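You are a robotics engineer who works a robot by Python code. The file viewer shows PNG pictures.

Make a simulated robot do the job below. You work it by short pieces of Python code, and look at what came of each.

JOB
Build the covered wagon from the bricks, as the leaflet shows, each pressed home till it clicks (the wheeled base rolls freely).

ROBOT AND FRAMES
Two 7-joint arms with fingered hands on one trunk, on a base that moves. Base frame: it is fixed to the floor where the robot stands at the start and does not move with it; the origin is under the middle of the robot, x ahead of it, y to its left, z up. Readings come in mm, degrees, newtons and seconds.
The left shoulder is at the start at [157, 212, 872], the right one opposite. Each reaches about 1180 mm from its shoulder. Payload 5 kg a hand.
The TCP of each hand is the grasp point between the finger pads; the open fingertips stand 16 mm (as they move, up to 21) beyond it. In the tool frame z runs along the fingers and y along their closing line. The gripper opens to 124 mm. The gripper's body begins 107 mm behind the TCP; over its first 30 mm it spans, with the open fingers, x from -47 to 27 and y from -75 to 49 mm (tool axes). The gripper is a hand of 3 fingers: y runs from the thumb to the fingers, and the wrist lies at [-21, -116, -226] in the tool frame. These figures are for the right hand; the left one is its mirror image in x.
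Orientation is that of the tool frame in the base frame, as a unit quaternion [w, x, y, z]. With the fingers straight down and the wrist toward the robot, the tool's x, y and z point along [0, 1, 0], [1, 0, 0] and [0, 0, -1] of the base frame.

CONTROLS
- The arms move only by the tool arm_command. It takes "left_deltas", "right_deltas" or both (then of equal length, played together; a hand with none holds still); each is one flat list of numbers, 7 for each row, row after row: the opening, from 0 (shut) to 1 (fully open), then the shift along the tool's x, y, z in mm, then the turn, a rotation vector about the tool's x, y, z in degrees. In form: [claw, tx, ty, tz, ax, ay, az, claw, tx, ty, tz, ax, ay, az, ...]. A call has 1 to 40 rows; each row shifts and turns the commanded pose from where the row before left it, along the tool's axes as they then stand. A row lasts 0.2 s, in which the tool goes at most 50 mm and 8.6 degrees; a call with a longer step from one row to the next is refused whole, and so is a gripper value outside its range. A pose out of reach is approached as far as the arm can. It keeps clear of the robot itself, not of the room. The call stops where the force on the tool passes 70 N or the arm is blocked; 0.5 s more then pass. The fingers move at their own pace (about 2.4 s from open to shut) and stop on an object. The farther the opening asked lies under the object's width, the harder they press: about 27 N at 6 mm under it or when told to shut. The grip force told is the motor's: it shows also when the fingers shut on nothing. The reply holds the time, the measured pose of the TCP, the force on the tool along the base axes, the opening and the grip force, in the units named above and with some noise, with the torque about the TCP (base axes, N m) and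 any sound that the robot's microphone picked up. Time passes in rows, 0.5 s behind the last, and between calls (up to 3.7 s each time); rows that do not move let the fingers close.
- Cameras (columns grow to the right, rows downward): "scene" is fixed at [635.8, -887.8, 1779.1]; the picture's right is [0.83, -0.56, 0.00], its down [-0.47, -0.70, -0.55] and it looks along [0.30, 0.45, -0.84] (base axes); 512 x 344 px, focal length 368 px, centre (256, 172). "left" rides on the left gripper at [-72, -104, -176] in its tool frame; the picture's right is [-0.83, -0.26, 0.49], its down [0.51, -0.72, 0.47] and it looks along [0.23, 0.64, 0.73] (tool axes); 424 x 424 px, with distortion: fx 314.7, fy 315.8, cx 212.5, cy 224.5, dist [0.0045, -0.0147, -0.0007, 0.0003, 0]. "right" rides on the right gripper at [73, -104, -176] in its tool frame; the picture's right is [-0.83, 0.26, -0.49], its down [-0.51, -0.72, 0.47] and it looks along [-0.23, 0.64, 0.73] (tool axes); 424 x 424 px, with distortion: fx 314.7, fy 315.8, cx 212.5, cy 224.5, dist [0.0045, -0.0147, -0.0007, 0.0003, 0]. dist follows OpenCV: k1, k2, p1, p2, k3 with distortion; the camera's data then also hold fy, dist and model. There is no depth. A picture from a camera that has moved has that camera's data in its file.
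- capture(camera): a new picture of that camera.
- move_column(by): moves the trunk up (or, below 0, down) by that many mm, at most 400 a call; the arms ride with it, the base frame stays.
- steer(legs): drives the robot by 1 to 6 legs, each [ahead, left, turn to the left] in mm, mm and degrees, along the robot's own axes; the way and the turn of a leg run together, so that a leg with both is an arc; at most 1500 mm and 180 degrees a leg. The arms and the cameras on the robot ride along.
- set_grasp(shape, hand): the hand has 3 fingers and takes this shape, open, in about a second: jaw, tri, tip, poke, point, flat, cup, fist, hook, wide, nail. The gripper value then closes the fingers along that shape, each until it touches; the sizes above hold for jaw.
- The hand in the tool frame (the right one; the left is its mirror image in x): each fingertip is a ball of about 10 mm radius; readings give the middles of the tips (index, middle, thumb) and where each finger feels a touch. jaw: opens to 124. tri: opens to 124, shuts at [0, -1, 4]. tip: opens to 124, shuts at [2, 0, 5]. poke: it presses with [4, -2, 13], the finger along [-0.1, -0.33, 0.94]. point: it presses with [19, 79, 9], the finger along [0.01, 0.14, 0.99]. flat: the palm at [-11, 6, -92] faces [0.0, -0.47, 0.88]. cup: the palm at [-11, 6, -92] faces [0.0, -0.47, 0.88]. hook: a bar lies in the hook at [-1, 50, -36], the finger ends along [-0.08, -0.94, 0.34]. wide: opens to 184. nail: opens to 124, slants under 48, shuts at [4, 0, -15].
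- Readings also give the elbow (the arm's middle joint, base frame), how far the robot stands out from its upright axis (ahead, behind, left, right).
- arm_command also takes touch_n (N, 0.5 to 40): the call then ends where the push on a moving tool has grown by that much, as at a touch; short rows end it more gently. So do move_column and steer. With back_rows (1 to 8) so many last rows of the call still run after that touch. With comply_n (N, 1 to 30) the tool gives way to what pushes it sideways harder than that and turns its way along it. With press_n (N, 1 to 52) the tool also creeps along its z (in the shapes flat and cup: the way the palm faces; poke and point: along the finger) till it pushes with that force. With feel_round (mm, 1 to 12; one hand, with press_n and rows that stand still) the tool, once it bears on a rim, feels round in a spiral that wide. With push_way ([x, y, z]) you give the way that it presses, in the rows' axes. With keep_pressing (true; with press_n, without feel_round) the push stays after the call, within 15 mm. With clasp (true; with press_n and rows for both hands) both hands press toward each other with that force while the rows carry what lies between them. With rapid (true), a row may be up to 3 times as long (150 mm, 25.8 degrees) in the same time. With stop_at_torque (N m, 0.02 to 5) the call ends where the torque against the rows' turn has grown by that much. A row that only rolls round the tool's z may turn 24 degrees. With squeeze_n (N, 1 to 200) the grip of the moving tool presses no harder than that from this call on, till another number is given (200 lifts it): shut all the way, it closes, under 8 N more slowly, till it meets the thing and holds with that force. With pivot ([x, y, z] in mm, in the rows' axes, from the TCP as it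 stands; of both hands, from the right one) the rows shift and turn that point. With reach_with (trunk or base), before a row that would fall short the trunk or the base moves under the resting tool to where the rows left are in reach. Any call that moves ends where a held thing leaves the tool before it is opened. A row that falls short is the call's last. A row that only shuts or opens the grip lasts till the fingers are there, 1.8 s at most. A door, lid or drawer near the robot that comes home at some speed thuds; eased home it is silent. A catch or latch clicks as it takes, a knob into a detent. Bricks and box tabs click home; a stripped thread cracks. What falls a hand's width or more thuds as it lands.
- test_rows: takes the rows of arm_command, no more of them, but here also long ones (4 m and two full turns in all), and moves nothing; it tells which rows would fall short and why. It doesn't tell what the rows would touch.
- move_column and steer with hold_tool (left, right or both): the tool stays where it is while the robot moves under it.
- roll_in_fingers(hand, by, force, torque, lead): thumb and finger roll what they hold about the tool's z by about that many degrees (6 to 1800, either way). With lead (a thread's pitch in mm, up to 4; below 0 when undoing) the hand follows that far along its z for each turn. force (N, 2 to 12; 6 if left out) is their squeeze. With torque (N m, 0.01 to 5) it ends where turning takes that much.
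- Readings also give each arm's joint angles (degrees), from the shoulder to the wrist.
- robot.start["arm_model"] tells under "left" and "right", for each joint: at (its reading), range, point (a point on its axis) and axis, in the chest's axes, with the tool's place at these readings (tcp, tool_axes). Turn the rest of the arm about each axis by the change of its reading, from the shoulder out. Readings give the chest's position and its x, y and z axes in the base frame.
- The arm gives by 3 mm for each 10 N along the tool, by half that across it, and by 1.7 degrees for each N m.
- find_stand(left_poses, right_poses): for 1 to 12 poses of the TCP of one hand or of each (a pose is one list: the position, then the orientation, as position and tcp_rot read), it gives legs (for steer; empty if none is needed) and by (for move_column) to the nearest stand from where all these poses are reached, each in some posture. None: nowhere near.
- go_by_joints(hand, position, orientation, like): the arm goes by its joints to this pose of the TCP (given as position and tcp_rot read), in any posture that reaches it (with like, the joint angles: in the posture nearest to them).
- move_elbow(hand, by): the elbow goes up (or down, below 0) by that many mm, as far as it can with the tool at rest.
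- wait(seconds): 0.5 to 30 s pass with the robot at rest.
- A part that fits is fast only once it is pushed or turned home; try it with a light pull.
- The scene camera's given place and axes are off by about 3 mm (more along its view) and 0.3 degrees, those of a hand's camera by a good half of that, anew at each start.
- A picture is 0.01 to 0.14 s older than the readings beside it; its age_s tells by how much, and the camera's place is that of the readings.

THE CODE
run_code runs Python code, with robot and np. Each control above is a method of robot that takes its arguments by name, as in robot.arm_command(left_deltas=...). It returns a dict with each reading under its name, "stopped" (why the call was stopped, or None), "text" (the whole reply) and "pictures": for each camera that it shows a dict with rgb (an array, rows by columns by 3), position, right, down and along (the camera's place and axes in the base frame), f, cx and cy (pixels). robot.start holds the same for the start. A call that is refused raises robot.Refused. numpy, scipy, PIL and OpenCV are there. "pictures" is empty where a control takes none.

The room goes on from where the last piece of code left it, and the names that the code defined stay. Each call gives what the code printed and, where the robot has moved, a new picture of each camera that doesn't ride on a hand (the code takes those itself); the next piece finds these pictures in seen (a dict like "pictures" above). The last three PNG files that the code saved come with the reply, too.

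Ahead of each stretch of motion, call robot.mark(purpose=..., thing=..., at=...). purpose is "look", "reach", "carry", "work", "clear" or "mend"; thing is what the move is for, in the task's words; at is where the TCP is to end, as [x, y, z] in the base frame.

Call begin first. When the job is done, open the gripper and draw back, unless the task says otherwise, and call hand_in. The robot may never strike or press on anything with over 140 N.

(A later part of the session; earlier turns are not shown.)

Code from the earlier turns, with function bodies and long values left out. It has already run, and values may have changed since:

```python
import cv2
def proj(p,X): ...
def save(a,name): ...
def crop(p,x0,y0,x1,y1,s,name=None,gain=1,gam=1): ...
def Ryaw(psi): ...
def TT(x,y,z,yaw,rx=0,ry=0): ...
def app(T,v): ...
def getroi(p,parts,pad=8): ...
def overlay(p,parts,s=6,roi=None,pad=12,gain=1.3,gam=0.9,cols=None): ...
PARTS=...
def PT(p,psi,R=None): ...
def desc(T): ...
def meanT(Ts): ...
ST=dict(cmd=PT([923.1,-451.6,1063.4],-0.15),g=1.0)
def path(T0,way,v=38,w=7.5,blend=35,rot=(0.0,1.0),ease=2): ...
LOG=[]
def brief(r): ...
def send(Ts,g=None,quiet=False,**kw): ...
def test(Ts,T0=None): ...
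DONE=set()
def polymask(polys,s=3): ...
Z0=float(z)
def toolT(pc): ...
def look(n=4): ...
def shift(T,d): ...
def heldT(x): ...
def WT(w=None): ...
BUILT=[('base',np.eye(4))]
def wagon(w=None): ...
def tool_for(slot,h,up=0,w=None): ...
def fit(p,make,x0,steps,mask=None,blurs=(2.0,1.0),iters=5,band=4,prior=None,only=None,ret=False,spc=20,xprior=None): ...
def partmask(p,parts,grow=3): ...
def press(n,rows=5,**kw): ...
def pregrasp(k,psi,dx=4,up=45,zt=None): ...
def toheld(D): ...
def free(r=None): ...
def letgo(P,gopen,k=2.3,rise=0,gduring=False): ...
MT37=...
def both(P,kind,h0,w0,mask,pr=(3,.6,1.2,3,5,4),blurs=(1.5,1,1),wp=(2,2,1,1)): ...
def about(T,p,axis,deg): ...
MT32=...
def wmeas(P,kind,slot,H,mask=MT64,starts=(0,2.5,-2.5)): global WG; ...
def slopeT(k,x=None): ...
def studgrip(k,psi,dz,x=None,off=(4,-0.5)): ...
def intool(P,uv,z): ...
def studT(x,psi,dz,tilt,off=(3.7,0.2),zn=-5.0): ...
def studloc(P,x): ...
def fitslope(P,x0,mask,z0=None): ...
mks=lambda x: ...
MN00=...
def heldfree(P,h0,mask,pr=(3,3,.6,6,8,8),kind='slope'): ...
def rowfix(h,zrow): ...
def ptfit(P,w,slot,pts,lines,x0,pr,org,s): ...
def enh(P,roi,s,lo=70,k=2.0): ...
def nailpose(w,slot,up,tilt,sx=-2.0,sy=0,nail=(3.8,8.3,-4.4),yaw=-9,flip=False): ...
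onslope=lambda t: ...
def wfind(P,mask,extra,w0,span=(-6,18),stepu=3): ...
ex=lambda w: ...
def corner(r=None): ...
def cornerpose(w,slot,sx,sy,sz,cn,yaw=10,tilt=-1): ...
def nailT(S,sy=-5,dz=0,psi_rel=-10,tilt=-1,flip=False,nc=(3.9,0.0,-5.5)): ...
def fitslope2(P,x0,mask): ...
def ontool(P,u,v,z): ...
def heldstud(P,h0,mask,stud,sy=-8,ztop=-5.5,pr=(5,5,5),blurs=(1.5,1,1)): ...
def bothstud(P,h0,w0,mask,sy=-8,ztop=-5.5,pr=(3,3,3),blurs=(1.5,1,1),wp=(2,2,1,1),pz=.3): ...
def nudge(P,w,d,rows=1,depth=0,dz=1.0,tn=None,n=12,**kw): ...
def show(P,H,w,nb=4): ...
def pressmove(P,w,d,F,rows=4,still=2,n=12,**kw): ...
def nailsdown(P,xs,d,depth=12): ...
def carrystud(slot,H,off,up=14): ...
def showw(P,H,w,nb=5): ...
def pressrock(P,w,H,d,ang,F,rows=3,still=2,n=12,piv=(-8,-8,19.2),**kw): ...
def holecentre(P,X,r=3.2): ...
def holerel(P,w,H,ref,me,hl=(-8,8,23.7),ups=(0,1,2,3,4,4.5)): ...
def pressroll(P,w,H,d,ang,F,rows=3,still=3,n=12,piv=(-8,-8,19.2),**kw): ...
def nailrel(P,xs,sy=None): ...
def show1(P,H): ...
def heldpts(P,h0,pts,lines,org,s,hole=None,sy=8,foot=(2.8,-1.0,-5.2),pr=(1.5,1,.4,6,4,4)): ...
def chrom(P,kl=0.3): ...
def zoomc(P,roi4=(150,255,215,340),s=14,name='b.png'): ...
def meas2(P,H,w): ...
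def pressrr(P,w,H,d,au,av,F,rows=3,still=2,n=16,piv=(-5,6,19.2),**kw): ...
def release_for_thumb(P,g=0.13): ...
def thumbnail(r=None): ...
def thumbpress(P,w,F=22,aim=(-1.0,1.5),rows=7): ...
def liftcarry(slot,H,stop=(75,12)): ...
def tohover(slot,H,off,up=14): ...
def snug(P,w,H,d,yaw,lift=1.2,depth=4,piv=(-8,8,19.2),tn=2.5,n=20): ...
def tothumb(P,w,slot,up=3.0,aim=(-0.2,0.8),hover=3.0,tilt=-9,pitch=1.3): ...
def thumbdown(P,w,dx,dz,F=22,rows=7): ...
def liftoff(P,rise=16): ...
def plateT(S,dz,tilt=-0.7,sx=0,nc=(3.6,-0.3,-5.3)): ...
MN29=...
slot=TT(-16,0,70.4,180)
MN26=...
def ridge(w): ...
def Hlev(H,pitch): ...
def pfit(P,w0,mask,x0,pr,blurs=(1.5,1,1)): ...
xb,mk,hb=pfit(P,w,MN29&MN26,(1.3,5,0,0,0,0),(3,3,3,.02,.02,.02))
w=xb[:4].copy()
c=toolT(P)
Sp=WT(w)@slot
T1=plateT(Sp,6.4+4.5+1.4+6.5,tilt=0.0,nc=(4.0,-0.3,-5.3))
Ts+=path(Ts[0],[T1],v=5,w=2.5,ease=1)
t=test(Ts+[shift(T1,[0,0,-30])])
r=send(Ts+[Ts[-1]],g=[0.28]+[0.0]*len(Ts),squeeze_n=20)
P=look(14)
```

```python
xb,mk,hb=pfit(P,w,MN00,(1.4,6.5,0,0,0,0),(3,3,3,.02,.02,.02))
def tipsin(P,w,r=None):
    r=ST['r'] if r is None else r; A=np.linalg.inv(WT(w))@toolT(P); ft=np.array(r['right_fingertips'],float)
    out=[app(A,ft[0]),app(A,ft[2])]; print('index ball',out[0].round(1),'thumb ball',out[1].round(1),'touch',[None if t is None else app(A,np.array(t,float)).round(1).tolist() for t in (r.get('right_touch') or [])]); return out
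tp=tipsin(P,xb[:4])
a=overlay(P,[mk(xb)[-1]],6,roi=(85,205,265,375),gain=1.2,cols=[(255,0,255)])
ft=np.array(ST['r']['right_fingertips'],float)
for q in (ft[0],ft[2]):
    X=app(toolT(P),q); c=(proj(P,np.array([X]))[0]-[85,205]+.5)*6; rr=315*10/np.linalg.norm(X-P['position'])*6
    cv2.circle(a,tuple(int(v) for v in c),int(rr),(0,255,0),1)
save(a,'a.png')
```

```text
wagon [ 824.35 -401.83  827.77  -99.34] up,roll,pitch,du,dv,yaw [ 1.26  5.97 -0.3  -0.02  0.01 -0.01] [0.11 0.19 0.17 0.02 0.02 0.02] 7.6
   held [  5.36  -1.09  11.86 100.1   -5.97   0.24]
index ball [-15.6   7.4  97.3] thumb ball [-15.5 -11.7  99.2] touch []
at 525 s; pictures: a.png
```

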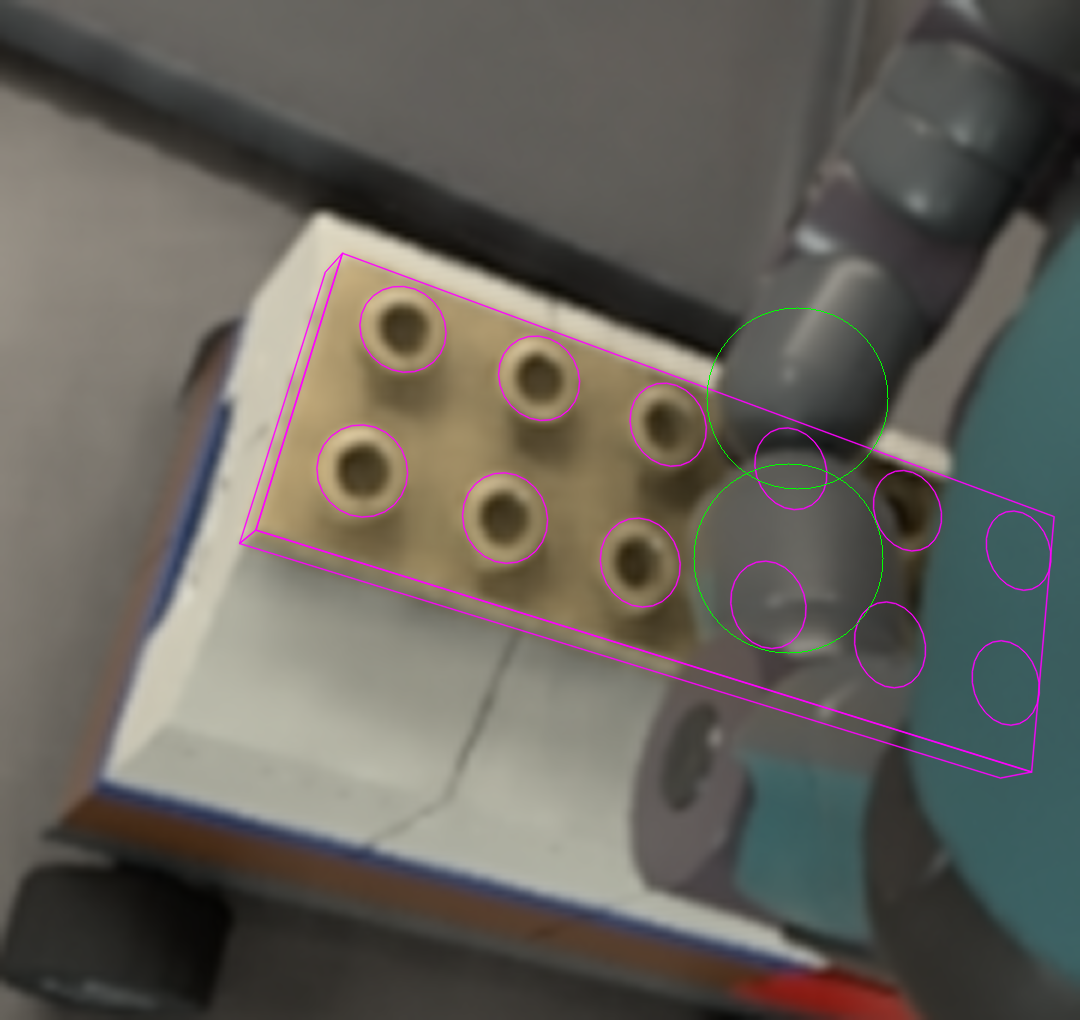

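```python
w=xb[:4].copy(); WG=w.copy()
P=nudge(P,w,[-0.5,0,-2],rows=1,depth=9,dz=1.5,tn=3,n=10)
xb,mk,hb=pfit(P,w,MN00,(1.4,6,0,0,0,0),(3,3,3,.02,.02,.02)); tp=tipsin(P,xb[:4])
ok=abs(tp[0][0]+16)<2.5 and 5<tp[0][1]<10
if ok:
    r=press(40,8); P=look(12); ST['cmd']=toolT(P); print('HEARD',r.get('heard'))
    xb,mk,hb=pfit(P,xb[:4],MN00,(0.7,3,0,0,0,0),(3,5,3,.02,.02,.02)); tp=tipsin(P,xb[:4])
save(overlay(P,[mk(xb)[-1]],6,roi=(85,205,265,375),gain=1.2,cols=[(255,0,255)]),'a.png')
```

```text
526.5 | [826.2, -388.4, 903.9] | [0.3, 0.9, 0.7] | [0.0, 0.0, -0.03] | 0.3 | 20.3 | [[6.4, 5.8, -14.8], [-11.6, -2.3, -70.7], [2.4, -9.3, -17.1]] | [13.9, 55.2, 6.7, 133.4, 31.9, -85.1, 48.9] stopped: stopped in row 7 (right hand): the force on the tool changed by as much as was asked; the commanded pose now lies on the row's line, as far along as the tool got {"right joints allow a turn about the tool's z of": [40.0, -240.0], 'stopped in row 7 (right hand)': "the force on the tool changed by as much as was asked; the commanded pose now lies on the row's line, as far along as the tool got"}
wagon [ 824.12 -399.73  827.36  -99.5 ] up,roll,pitch,du,dv,yaw [ 1.66  6.57 -0.5  -0.01  0.01 -0.01] [0.16 0.27 0.18 0.02 0.02 0.02] 7.2
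   held [  4.21  -0.57   4.66 100.01  -6.56   0.45]
index ball [-17.1   6.7  91.5] thumb ball [-15.8  -8.9  93.8] touch []
528.5 | [828.2, -387.1, 899.7] | [-0.1, -0.7, 40.4] | [0.31, -0.19, -0.08] | 0.3 | 20.0 | [[8.3, 4.5, -17.1], [-11.6, -2.3, -70.7], [3.0, -9.2, -19.1]] | [13.1, 54.3, 6.6, 132.9, 30.4, -83.3, 48.8] stopped: None {'left_mean force': [-0.17, 0.13, -0.07], 'right_mean force': [0.11, -0.37, 28.25], 'right_touch': [[9.9, 1.9, -11.4], None, None], "right joints allow a turn about the tool's z of": [40.0, -240.0], 'heard': 'click'}
HEARD click
wagon [ 825.65 -397.57  827.59  -99.28] up,roll,pitch,du,dv,yaw [-1.44 13.95 -0.25  0.   -0.    0.  ] [0.29 0.55 0.47 0.02 0.02 0.02] 12.5
   held [  3.81  -1.97   2.27 100.24 -12.67   0.66]
index ball [-19.1   6.7  88.5] thumb ball [-16.3  -7.7  90.2] touch [[-21.2, 4.6, 82.8], None, None]
at 529 s; pictures: scene, a.png
```

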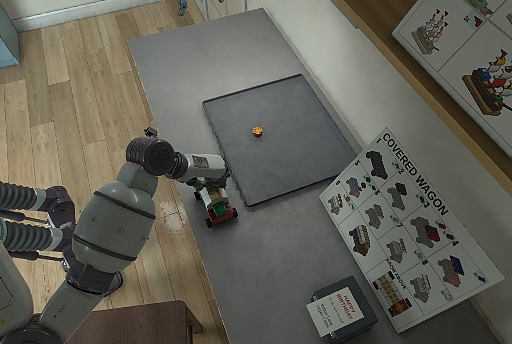

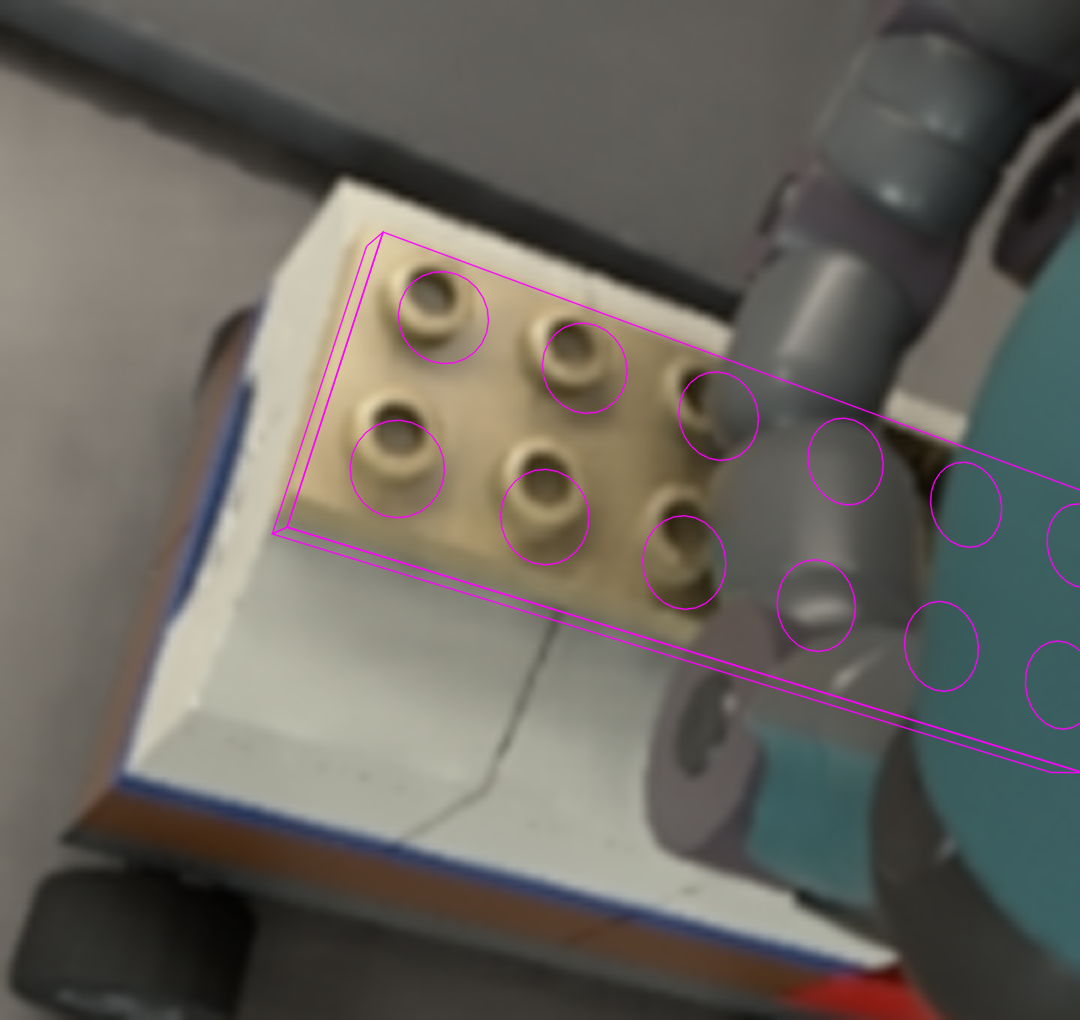

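```python
xb,mk,hb=pfit(P,xb[:4],MN00,(0,0,0,0,0,0),(3,5,3,.02,.02,.02)); tp=tipsin(P,xb[:4])
xb2,mk,hb=pfit(P,xb[:4],MN00,(1,-3,0,0,0,0),(3,5,3,.02,.02,.02))
save(overlay(P,[mk(xb)[-1]],6,roi=(85,205,265,375),gain=1.2,cols=[(255,0,255)]),'a.png')
```

```text
wagon [ 825.96 -395.87  827.4   -99.38] up,roll,pitch,du,dv,yaw [-0.76  0.04  0.28  0.01 -0.    0.  ] [0.12 0.2  0.16 0.02 0.02 0.02] 7.7
   held [  5.51  -2.21   1.79 100.17   1.24   0.13]
index ball [-17.4   6.7  88.7] thumb ball [-14.6  -7.8  90.4] touch [[-19.5, 4.5, 83.0], None, None]
wagon [ 825.99 -395.87  827.45  -99.38] up,roll,pitch,du,dv,yaw [-0.94  0.13  0.41  0.02 -0.    0.01] [0.12 0.21 0.16 0.02 0.02 0.02] 7.9
   held [  5.51  -2.18   1.92 100.16   1.15  -0.  ]
at 529 s; pictures: a.png
```

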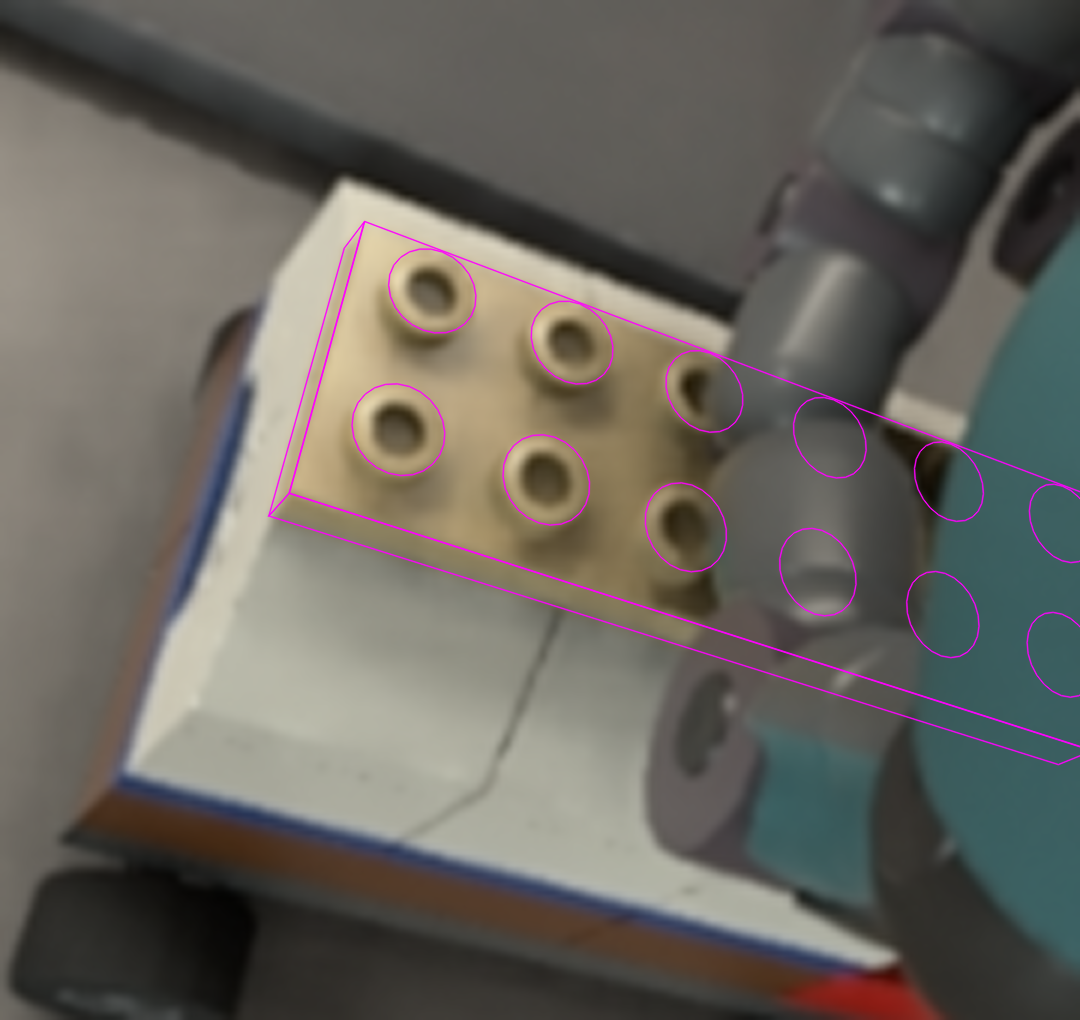

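```python
w=xb[:4].copy(); WG=w.copy()
print(type(BUILT),BUILT[-1],type(DONE),DONE)
F=ST['r']['right_contact_force']; cur=meanT([toolT(P),P['read']]); d=np.array([0,0,F[2]/3.0])
robot.mark(purpose="clear",thing="tan plate",at=(cur[:3,3]+[0,0,45]).round().tolist())
ST['cmd']=shift(cur,-d); Ts=[shift(cur,-d*.45),shift(cur,[0,0,2]),shift(cur,[0,0,8]),shift(cur,[0,0,20]),shift(cur,[0,0,35]),shift(cur,[0,0,45])]
r=send(Ts); assert free(r) and 'out of reach' not in r['text']
P=look(12); print(desc(toolT(P)))
xb,mk,hb=pfit(P,w,MN00,(0,0,0,0,0,0),(3,5,3,.02,.02,.02))
save(overlay(P,[mk(xb)[-1]],6,roi=(95,230,285,410),gain=1.2,cols=[(255,0,255)]),'a.png')
```

```text
<class 'list'> ('slope', array([[  0. ,   1. ,   0. , -48. ],
       [ -1. ,   0. ,   0. , -16. ],
       [  0. ,   0. ,   1. ,  51.2],
       [  0. ,   0. ,   0. ,   1. ]])) <class 'set'> {'s3', 'brown3', 'red', 'black', 's4', 'blue1', 'green', 's6', 'brown1', 'blue2', 'blue3', 'arch3', 's2', 's5', 'brown2', 's1', 'arch1', 'arch2'}
530.4 | [826.4, -387.8, 938.9] | [0.6, -0.4, 0.6] | [0.01, -0.04, 0.02] | 0.3 | 19.9 | [[7.8, 5.2, -15.0], [-12.2, -2.3, -70.2], [1.9, -9.0, -16.5]] | [16.9, 56.5, 7.9, 134.8, 35.2, -89.0, 49.1] stopped: None {"right joints allow a turn about the tool's z of": [40.0, -240.0]}
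[ 827.69 -387.84  938.76  -19.63    0.     -0.14]
wagon [ 825.61 -395.34  827.65  -99.46] up,roll,pitch,du,dv,yaw [-0.75 -8.42 -2.08 -0.    0.    0.  ] [0.18 0.72 0.42 0.02 0.02 0.02] 12.5
   held [  8.08  -2.26  41.44 100.32   8.39   1.94]
at 536 s; pictures: scene, a.png
```

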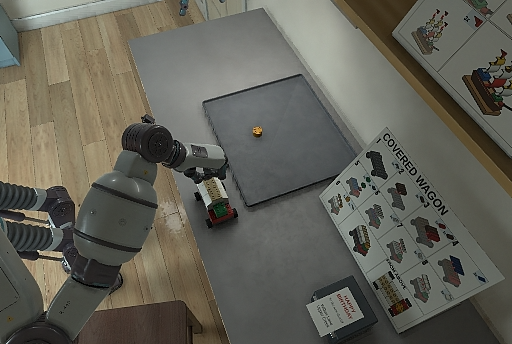

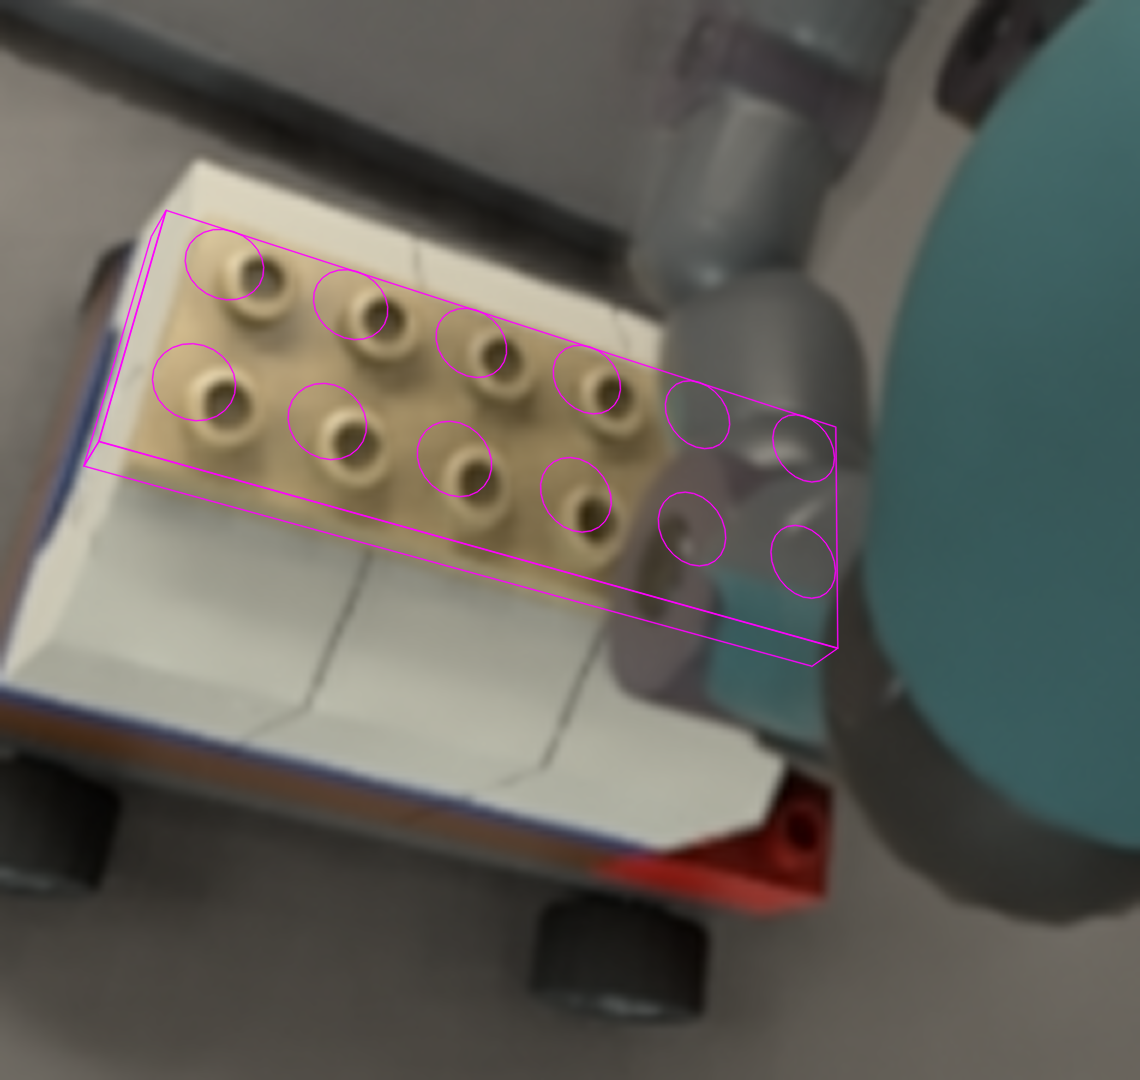

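```python
P=look(8); print(desc(toolT(P)))
w=wfind(P,MN00,lambda w1:[('p26',WT(w1)@slot)],w,span=(0,12)); print(w.round(2))
xb,mk,hb=pfit(P,w,MN00,(0,0,0,0,0,0),(3,5,3,.02,.02,.02))
save(overlay(P,[mk(xb)[-1]],6,roi=(85,230,285,410),gain=1.2,cols=[(255,0,255)]),'a.png')
```

```text
[ 827.69 -387.85  938.77  -19.63    0.     -0.14]
[(4.1, [825.2, -399.3]), (4.7, [825.0, -399.2]), (5.3, [825.0, -398.7]), (9.2, [824.6, -401.7])]
[ 825.17 -399.25  827.31  -99.46]
wagon [ 825.13 -399.25  827.43  -99.42] up,roll,pitch,du,dv,yaw [-1.23 -0.73  0.06  0.01  0.    0.  ] [0.12 0.21 0.17 0.02 0.02 0.02] 7.3
   held [  4.24  -1.4   42.16 100.22   0.71  -0.2 ]
at 542 s; pictures: a.png
```

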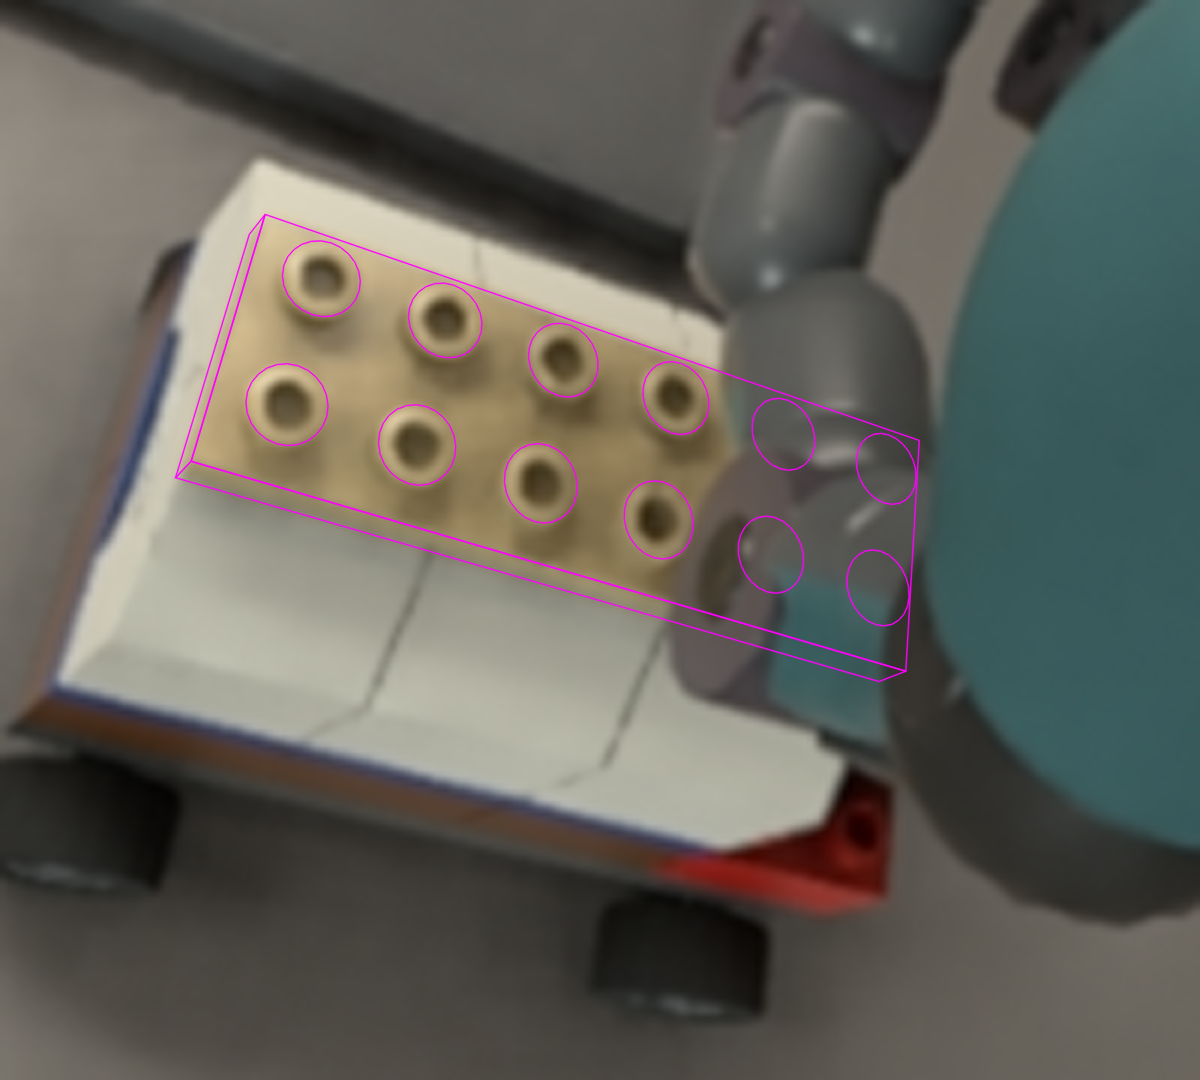

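```python
w=xb[:4].copy(); WG=w.copy(); BUILT.append(('p26',slot.copy())); DONE.add('tan')
ST['thing']='yellow round brick'
v=PARTS['yellow']; psi=float(v[3])
T1=pregrasp('yellow',psi,dx=3,up=16); T1=shift(T1,[-0.8,-0.5,0]); print(desc(T1))
robot.mark(purpose="reach",thing=ST['thing'],at=[round(v[1]),round(v[2]),round(Z0+19.5)])
r=robot.set_grasp(shape='tip',hand='right'); LOG.append(r); brief(r); ST['g']=1.0
ST['cmd']=toolT(P); p0=ST['cmd'][:3,3]; p1=T1[:3,3]; d=(p1-p0)[:2]/np.linalg.norm((p1-p0)[:2])
Ts=path(ST['cmd'],[[*(p0[:2]+d*110),p0[2]+2],[*(p1[:2]-d*15),885],T1],blend=45,v=34,rot=(0.05,0.9))
t=test(Ts+[shift(T1,[0,0,-22])]); print(t); assert t.startswith('every row'),t
r=send(Ts+[Ts[-1]],g=0.33,squeeze_n=200); P=look(10); print(len(Ts),desc(toolT(P)))
save(overlay(P,[('round',TT(v[1],v[2],Z0+1.3,v[3]))],5,pad=55,gain=1.5),'a.png')
```

```text
[1083.75 -236.15  839.45  -25.5     0.      0.  ]
543.2 | [827.6, -387.1, 939.4] | [0.1, -0.9, 0.2] | [0.02, 0.02, -0.01] | 109.3 | 0.1 | [[0.5, 69.4, 2.4], [-12.0, -4.3, -56.9], [1.9, -67.5, 2.8]] | [17.0, 56.5, 7.7, 134.8, 35.2, -89.1, 49.2] stopped: None {}
every row is in reach
right fingertips at the last pose, as now bent (base frame): [[1148.0, -267.0, 813.0], [1075.0, -247.0, 873.0], [1020.0, -206.0, 814.0]]
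546.3 | [1085.8, -237.7, 839.9] | [0.5, 0.7, -0.7] | [-0.02, 0.0, -0.03] | 39.5 | 0.1 | [[1.2, 30.3, 5.0], [-12.0, -4.3, -56.9], [0.1, -31.6, 3.8]] | [55.9, 30.7, -29.3, 98.3, 12.8, -88.5, 51.9] stopped: None {"right joints allow a turn about the tool's z of": [50.0, -220.0]}
12 [1085.72 -237.58  838.39  -25.38    0.18    0.23]
at 546 s; pictures: scene, a.png
```

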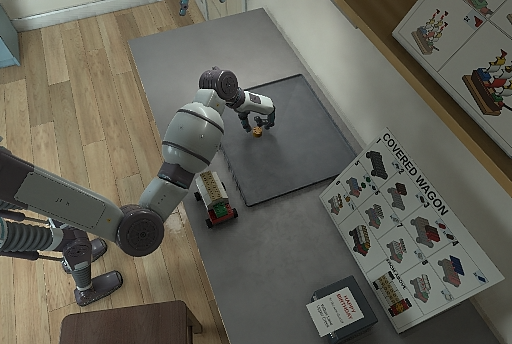

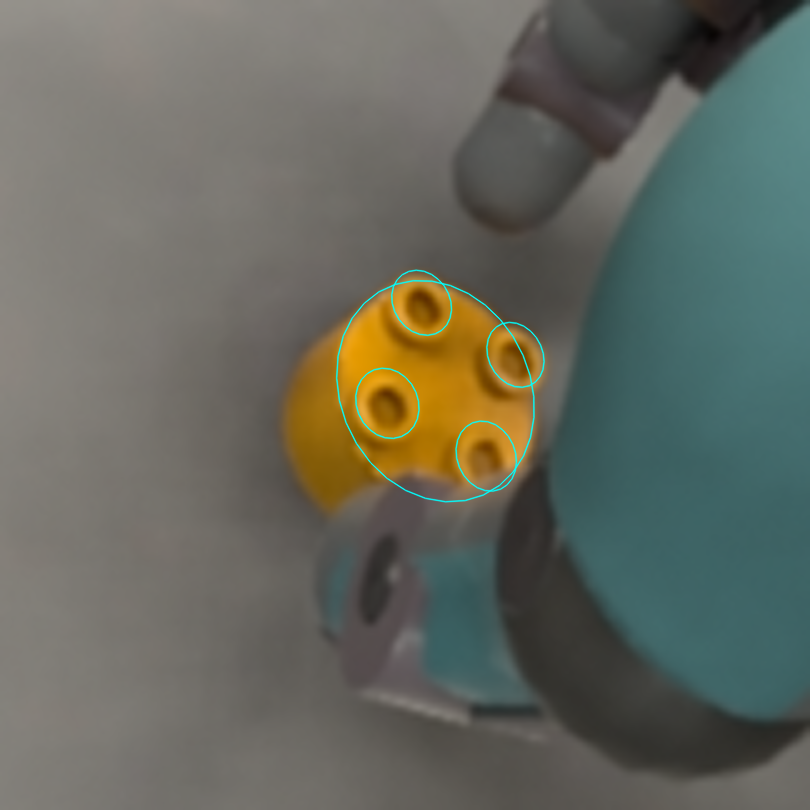

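```python
MY=polymask([[(620,740),(680,640),(770,490),(870,385),(960,375),(1272,480),(1272,1272),(500,1272),(500,1040),(520,960)]])
roi=getroi(P,[('round',TT(v[1],v[2],Z0+1.3,v[3]))],55); print(roi)
def frommag(pts,roi,s): return [((x/s+roi[0])*3,(y/s+roi[1])*3) for x,y in pts]
MY=polymask([frommag([(300,810),(305,540),(325,505),(380,470),(420,462),(470,480),(520,462),(540,440),(555,370),(580,280),(540,245),(500,248),(440,215),(440,130),(540,0),(810,0),(810,810)],roi,5)])
x,inf=fit(P,lambda x:[('round',TT(*x))],[v[1],v[2],Z0+1.0,v[3]],[.3,.3,.3,.8],mask=MY,blurs=(2,1.3,1),iters=8,prior=[5,5,.7,5]); print(x.round(2),inf['sd'],inf['rms'])
xy=x.copy()
save(overlay(P,[('round',TT(*x))],8,pad=25,gain=1.5),'a.png')
print(toheld(np.linalg.inv(toolT(P))@TT(*x)).round(2))
```

```text
(117, 223, 279, 385)
[1082.82 -238.93  804.58  -26.08] [0.1  0.15 0.26 0.28] 5.4
[-2.59 -1.94 33.8  -0.7  -0.23 -0.18]
at 546 s; pictures: a.png
```

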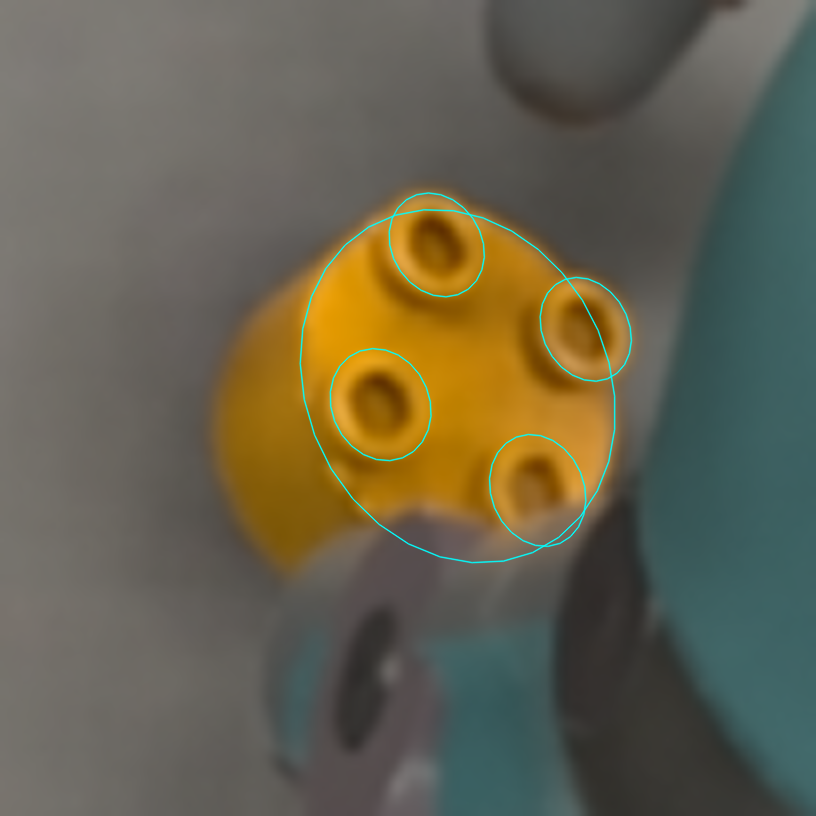

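```python
psi=float(xy[3]); Tg=PT(np.array([xy[0],xy[1],xy[2]+18.3])-Ryaw(psi)@[-0.3,-1.3,0],psi)
ST['cmd']=toolT(P)
r=send(path(ST['cmd'],[Tg],v=8,ease=1),g=0.31); P=look(10); ST['cmd']=toolT(P); print(desc(Tg),desc(toolT(P)))
x,inf=fit(P,lambda x:[('round',TT(*x))],xy,[.3,.3,.3,.8],mask=MT37,blurs=(2,1.3,1),iters=8,prior=[5,5,.7,5]); print(x.round(2),inf['sd'],inf['rms'])
hy=toheld(np.linalg.inv(toolT(P))@TT(*x)); print(hy.round(2))
save(overlay(P,[('round',TT(*x))],8,pad=35,gain=1.5),'a.png')
```

```text
547.3 | [1082.6, -238.7, 823.3] | [-1.1, 0.2, -0.6] | [0.0, 0.0, 0.04] | 37.9 | 0.0 | [[1.3, 29.5, 5.8], [-12.0, -4.3, -56.9], [0.3, -30.1, 4.0]] | [54.7, 30.5, -29.5, 98.0, 11.4, -87.6, 52.9] stopped: None {"right joints allow a turn about the tool's z of": [50.0, -220.0]}
[1084.12 -239.23  822.88  -26.08    0.      0.  ] [1081.47 -237.6   822.91  -26.21    0.01   -0.1 ]
[1082.51 -238.36  804.6   -26.26] [0.11 0.17 0.27 0.28] 5.7
[-0.19  1.27 18.31 -0.05  0.1  -0.01]
at 547 s; pictures: scene, a.png
```

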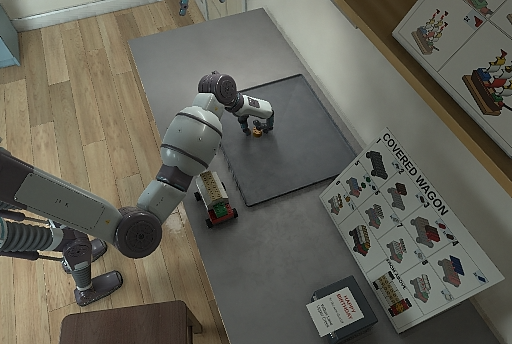

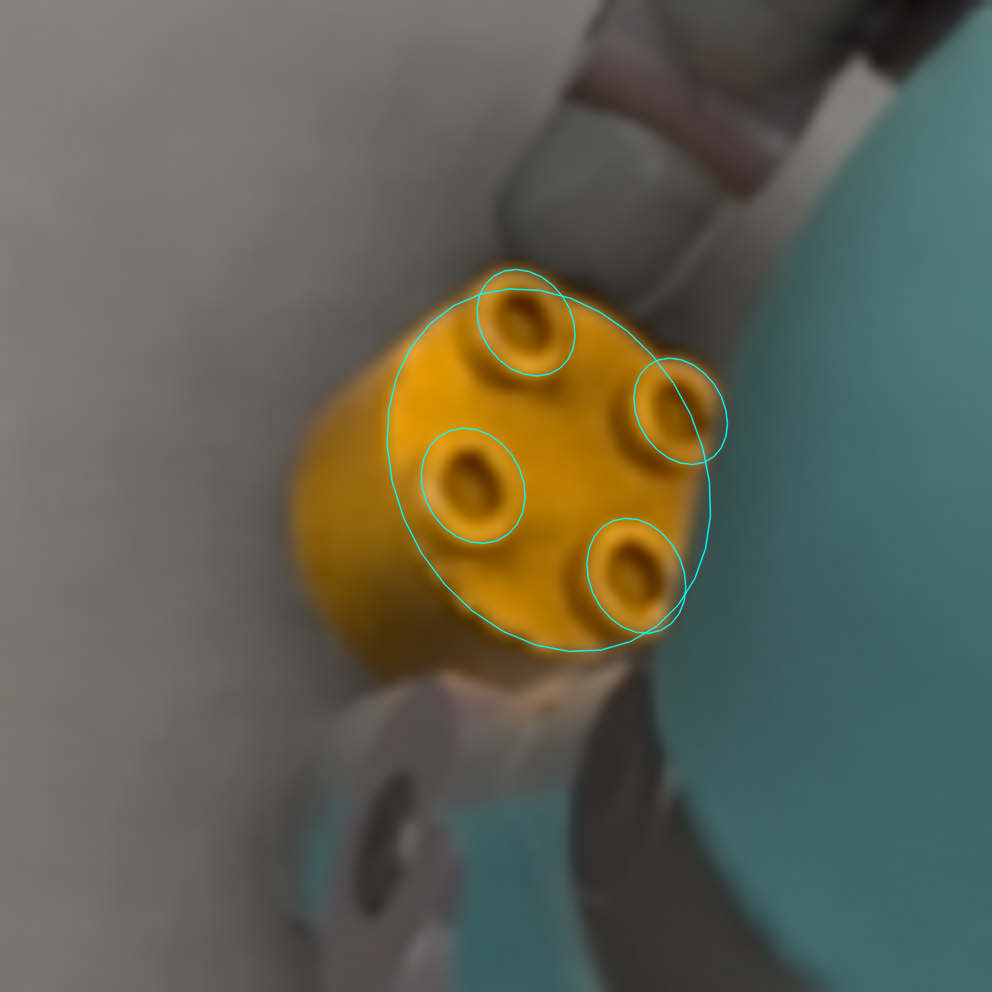

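```python
c=toolT(P); ST['cmd']=c; c1=c@TT(0,1.5,0,0)
r=send([c1,c1],g=[0.29,0.0]); P=look(8); ST['cmd']=toolT(P)
hy=heldfree(P,np.array([-0.2,-1.0,18.3,0,0,0]),MT32,pr=(3,3,.6,4,2,2),kind='round')
save(overlay(P,[('round',toolT(P)@heldT(hy))],8,pad=35,gain=1.5),'a.png')
```

```text
548.8 | [1083.3, -240.2, 823.9] | [-0.4, -0.4, 0.4] | [0.0, 0.03, 0.0] | 25.9 | 27.0 | [[3.4, 20.7, 5.2], [-13.3, -4.6, -65.1], [-1.4, -24.0, 2.7]] | [54.8, 30.5, -29.5, 97.9, 11.5, -87.6, 52.8] stopped: None {'right_touch': [[2.5, 14.7, 5.3], None, [-1.4, -17.1, 3.9]], "right joints allow a turn about the tool's z of": [50.0, -220.0]}
held [-0.62  0.12 19.01  4.2  -0.3   0.34] [0.23 0.23 0.25 0.35 0.51 0.46] 6.1 row [-1.1 -7.8 -0.2]
at 549 s; pictures: scene, a.png
```

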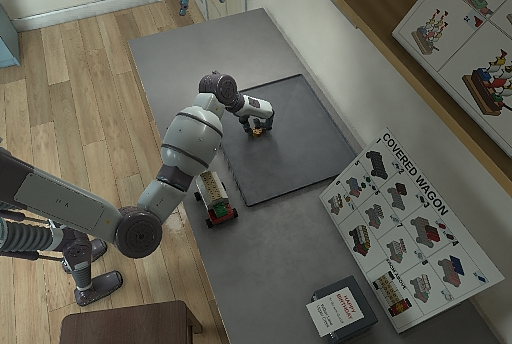

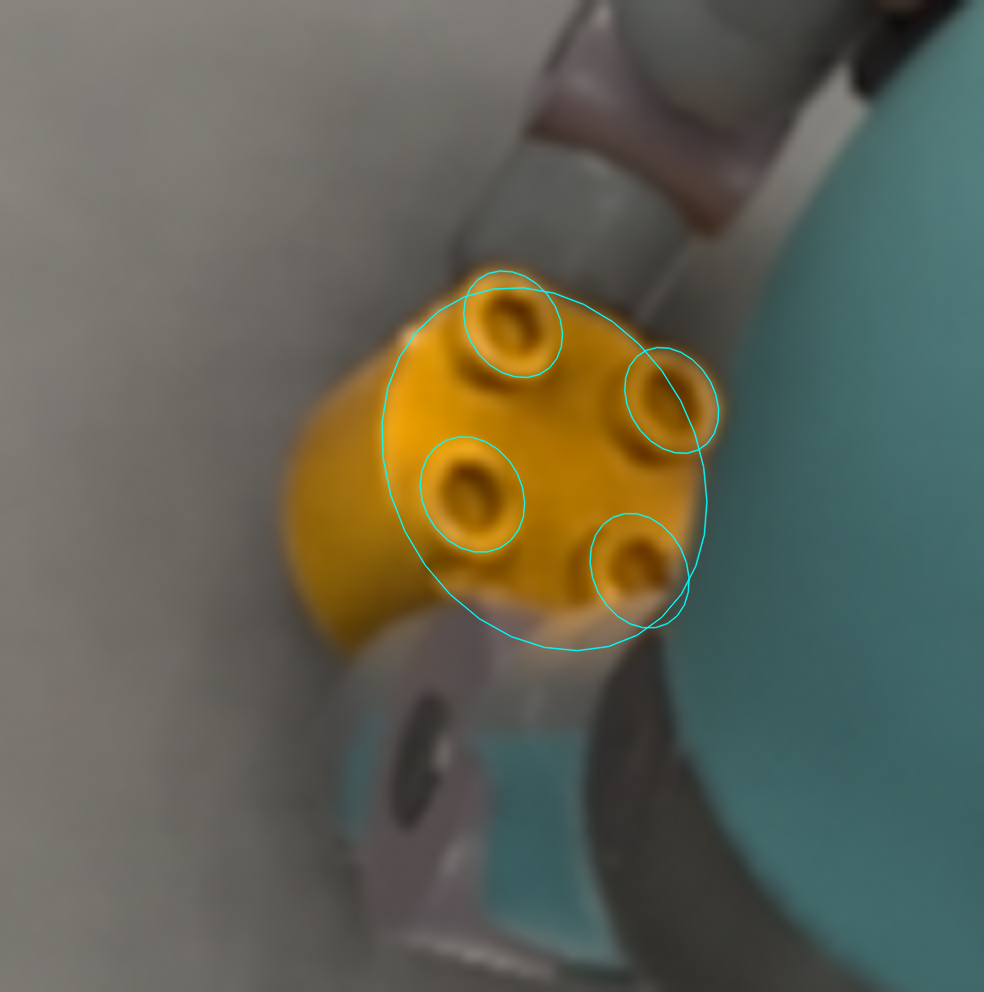

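```python
H=hy.copy(); H[1]-=0.5; H[2]-=0.6; H[0]+=0.2; H[4]=0; H[5]=0
slot=TT(48,0,51.2,90)
robot.mark(purpose="carry",thing=ST['thing'],at=tool_for(slot,H)[:3,3].round().tolist())
T1=tool_for(TT(5,0,0,0)@slot,H,13); p0=ST['cmd'][:3,3]; p1=T1[:3,3]; ud=WT(WG)[:3,0]; vd=WT(WG)[:3,1]
q1=p0+[-12,-10,60]; q2=p1+vd*70+ud*8+[0,0,34]; q3=p1+ud*4+[0,0,34]
Ts=path(ST['cmd'],[q1,q2,q3,T1],blend=30,rot=(0.1,0.8),v=32,w=6,ease=2)
A=np.linalg.inv(WT(WG)); print(np.array([app(A@T@heldT(H),np.zeros(3)) for T in Ts]).round(0))
t=test(Ts+[shift(T1,[0,0,-25])]); print(t); assert t.startswith('every row'),t
r=send(Ts+[Ts[-1]]); P=look(14); print(len(Ts),desc(T1),desc(toolT(P)))
save(overlay(P,[('round',toolT(P)@heldT(H))],4,roi=(20,130,300,424),gain=1.3),'a.png')
```

```text
[[-198.  226.  -11.]
 [-194.  223.   10.]
 [-181.  213.   36.]
 [-156.  198.   47.]
 [-129.  183.   53.]
 [-102.  167.   60.]
 [ -76.  151.   66.]
 [ -49.  135.   72.]
 [ -23.  120.   78.]
 [   4.  104.   85.]
 [  31.   88.   91.]
 [  53.   68.   97.]
 [  59.   37.   98.]
 [  57.    6.   93.]
 [  54.    0.   75.]
 [  53.    0.   64.]]
every row is in reach
right fingertips at the last pose, as now bent (base frame): [[838.0, -452.0, 878.0], [809.0, -462.0, 948.0], [794.0, -446.0, 880.0]]
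552.5 | [817.2, -447.7, 907.5] | [-0.2, -0.8, 0.3] | [0.0, -0.02, -0.01] | 25.4 | 27.6 | [[3.4, 20.7, 5.2], [-13.2, -2.7, -72.2], [0.4, -23.8, 3.1]] | [3.3, 56.8, 20.0, 129.7, 40.6, -76.2, 37.3] stopped: None {'right_touch': [[2.2, 15.3, 5.1], None, [0.9, -16.7, 2.6]], "right joints allow a turn about the tool's z of": [50.0, -220.0]}
16 [ 816.93 -451.22  910.04  -13.62    0.      0.  ] [ 817.25 -447.99  907.7   -13.74   -0.09   -0.11]
at 553 s; pictures: scene, a.png
```

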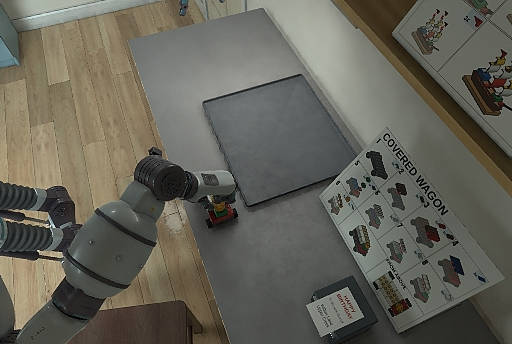

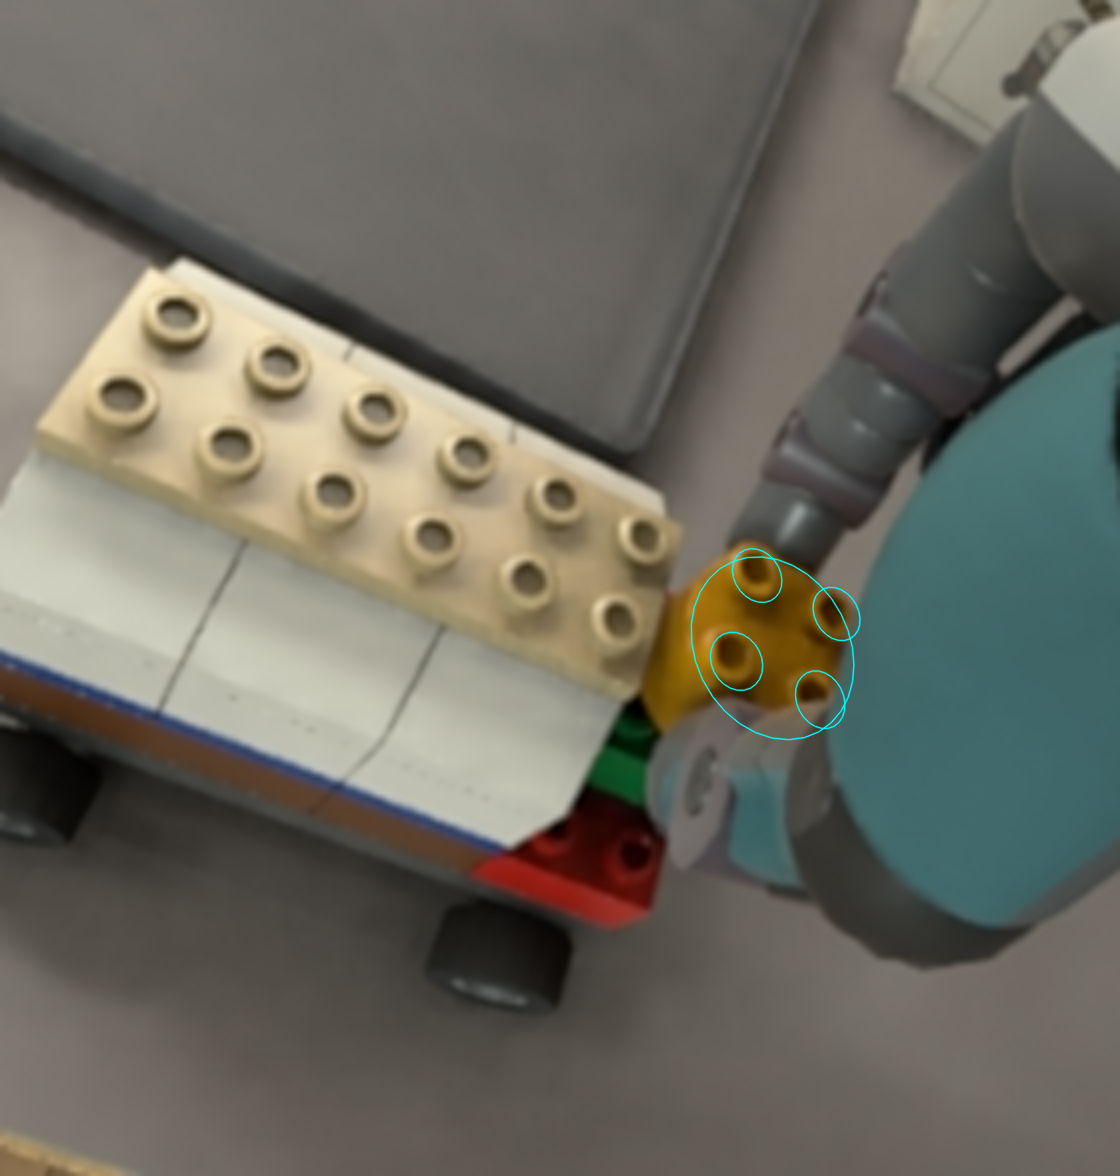

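```python
h2=heldfree(P,H,MT32&partmask(P,[BUILT_k for BUILT_k in [('p26',WT(WG)@TT(-16,0,70.4,180))]],grow=2),pr=(3,3,.5,4,3,3),kind='round')
w=wfind(P,MT32,lambda w1:[('round',toolT(P)@heldT(h2))],WG,span=(-3,3))
H,w=both(P,'round',h2,w,MT32,pr=(2,.6,.6,3,3,3))
sel=lambda w:[(k,T) for k,T in wagon(w) if k in('p26','b22')]
save(overlay(P,sel(w)+[('round',toolT(P)@heldT(H))],8,roi=(130,230,250,370),gain=1.6,cols=[(0,255,255)]*len(sel(w))+[(255,0,255)]),'a.png')
```

```text
held [ 1.02  0.14 18.83  0.85  1.16  0.65] [0.4  0.38 0.38 0.53 0.93 0.79] 9.6 row [ 0.5 -7.6 -0.5]
[(8.3, [826.1, -398.5]), (8.3, [826.2, -398.5]), (8.3, [826.2, -398.6])]
wagon [ 826.19 -398.49  825.75  -99.35] held [ 0.48 -0.3  18.49  0.33 -1.07  0.82] [0.25 0.25 0.29 0.4  0.52 0.57] 8.5 rel [ 1.83 -1.02 12.26 -0.78 -1.16 -4.06]
at 553 s; pictures: a.png
```

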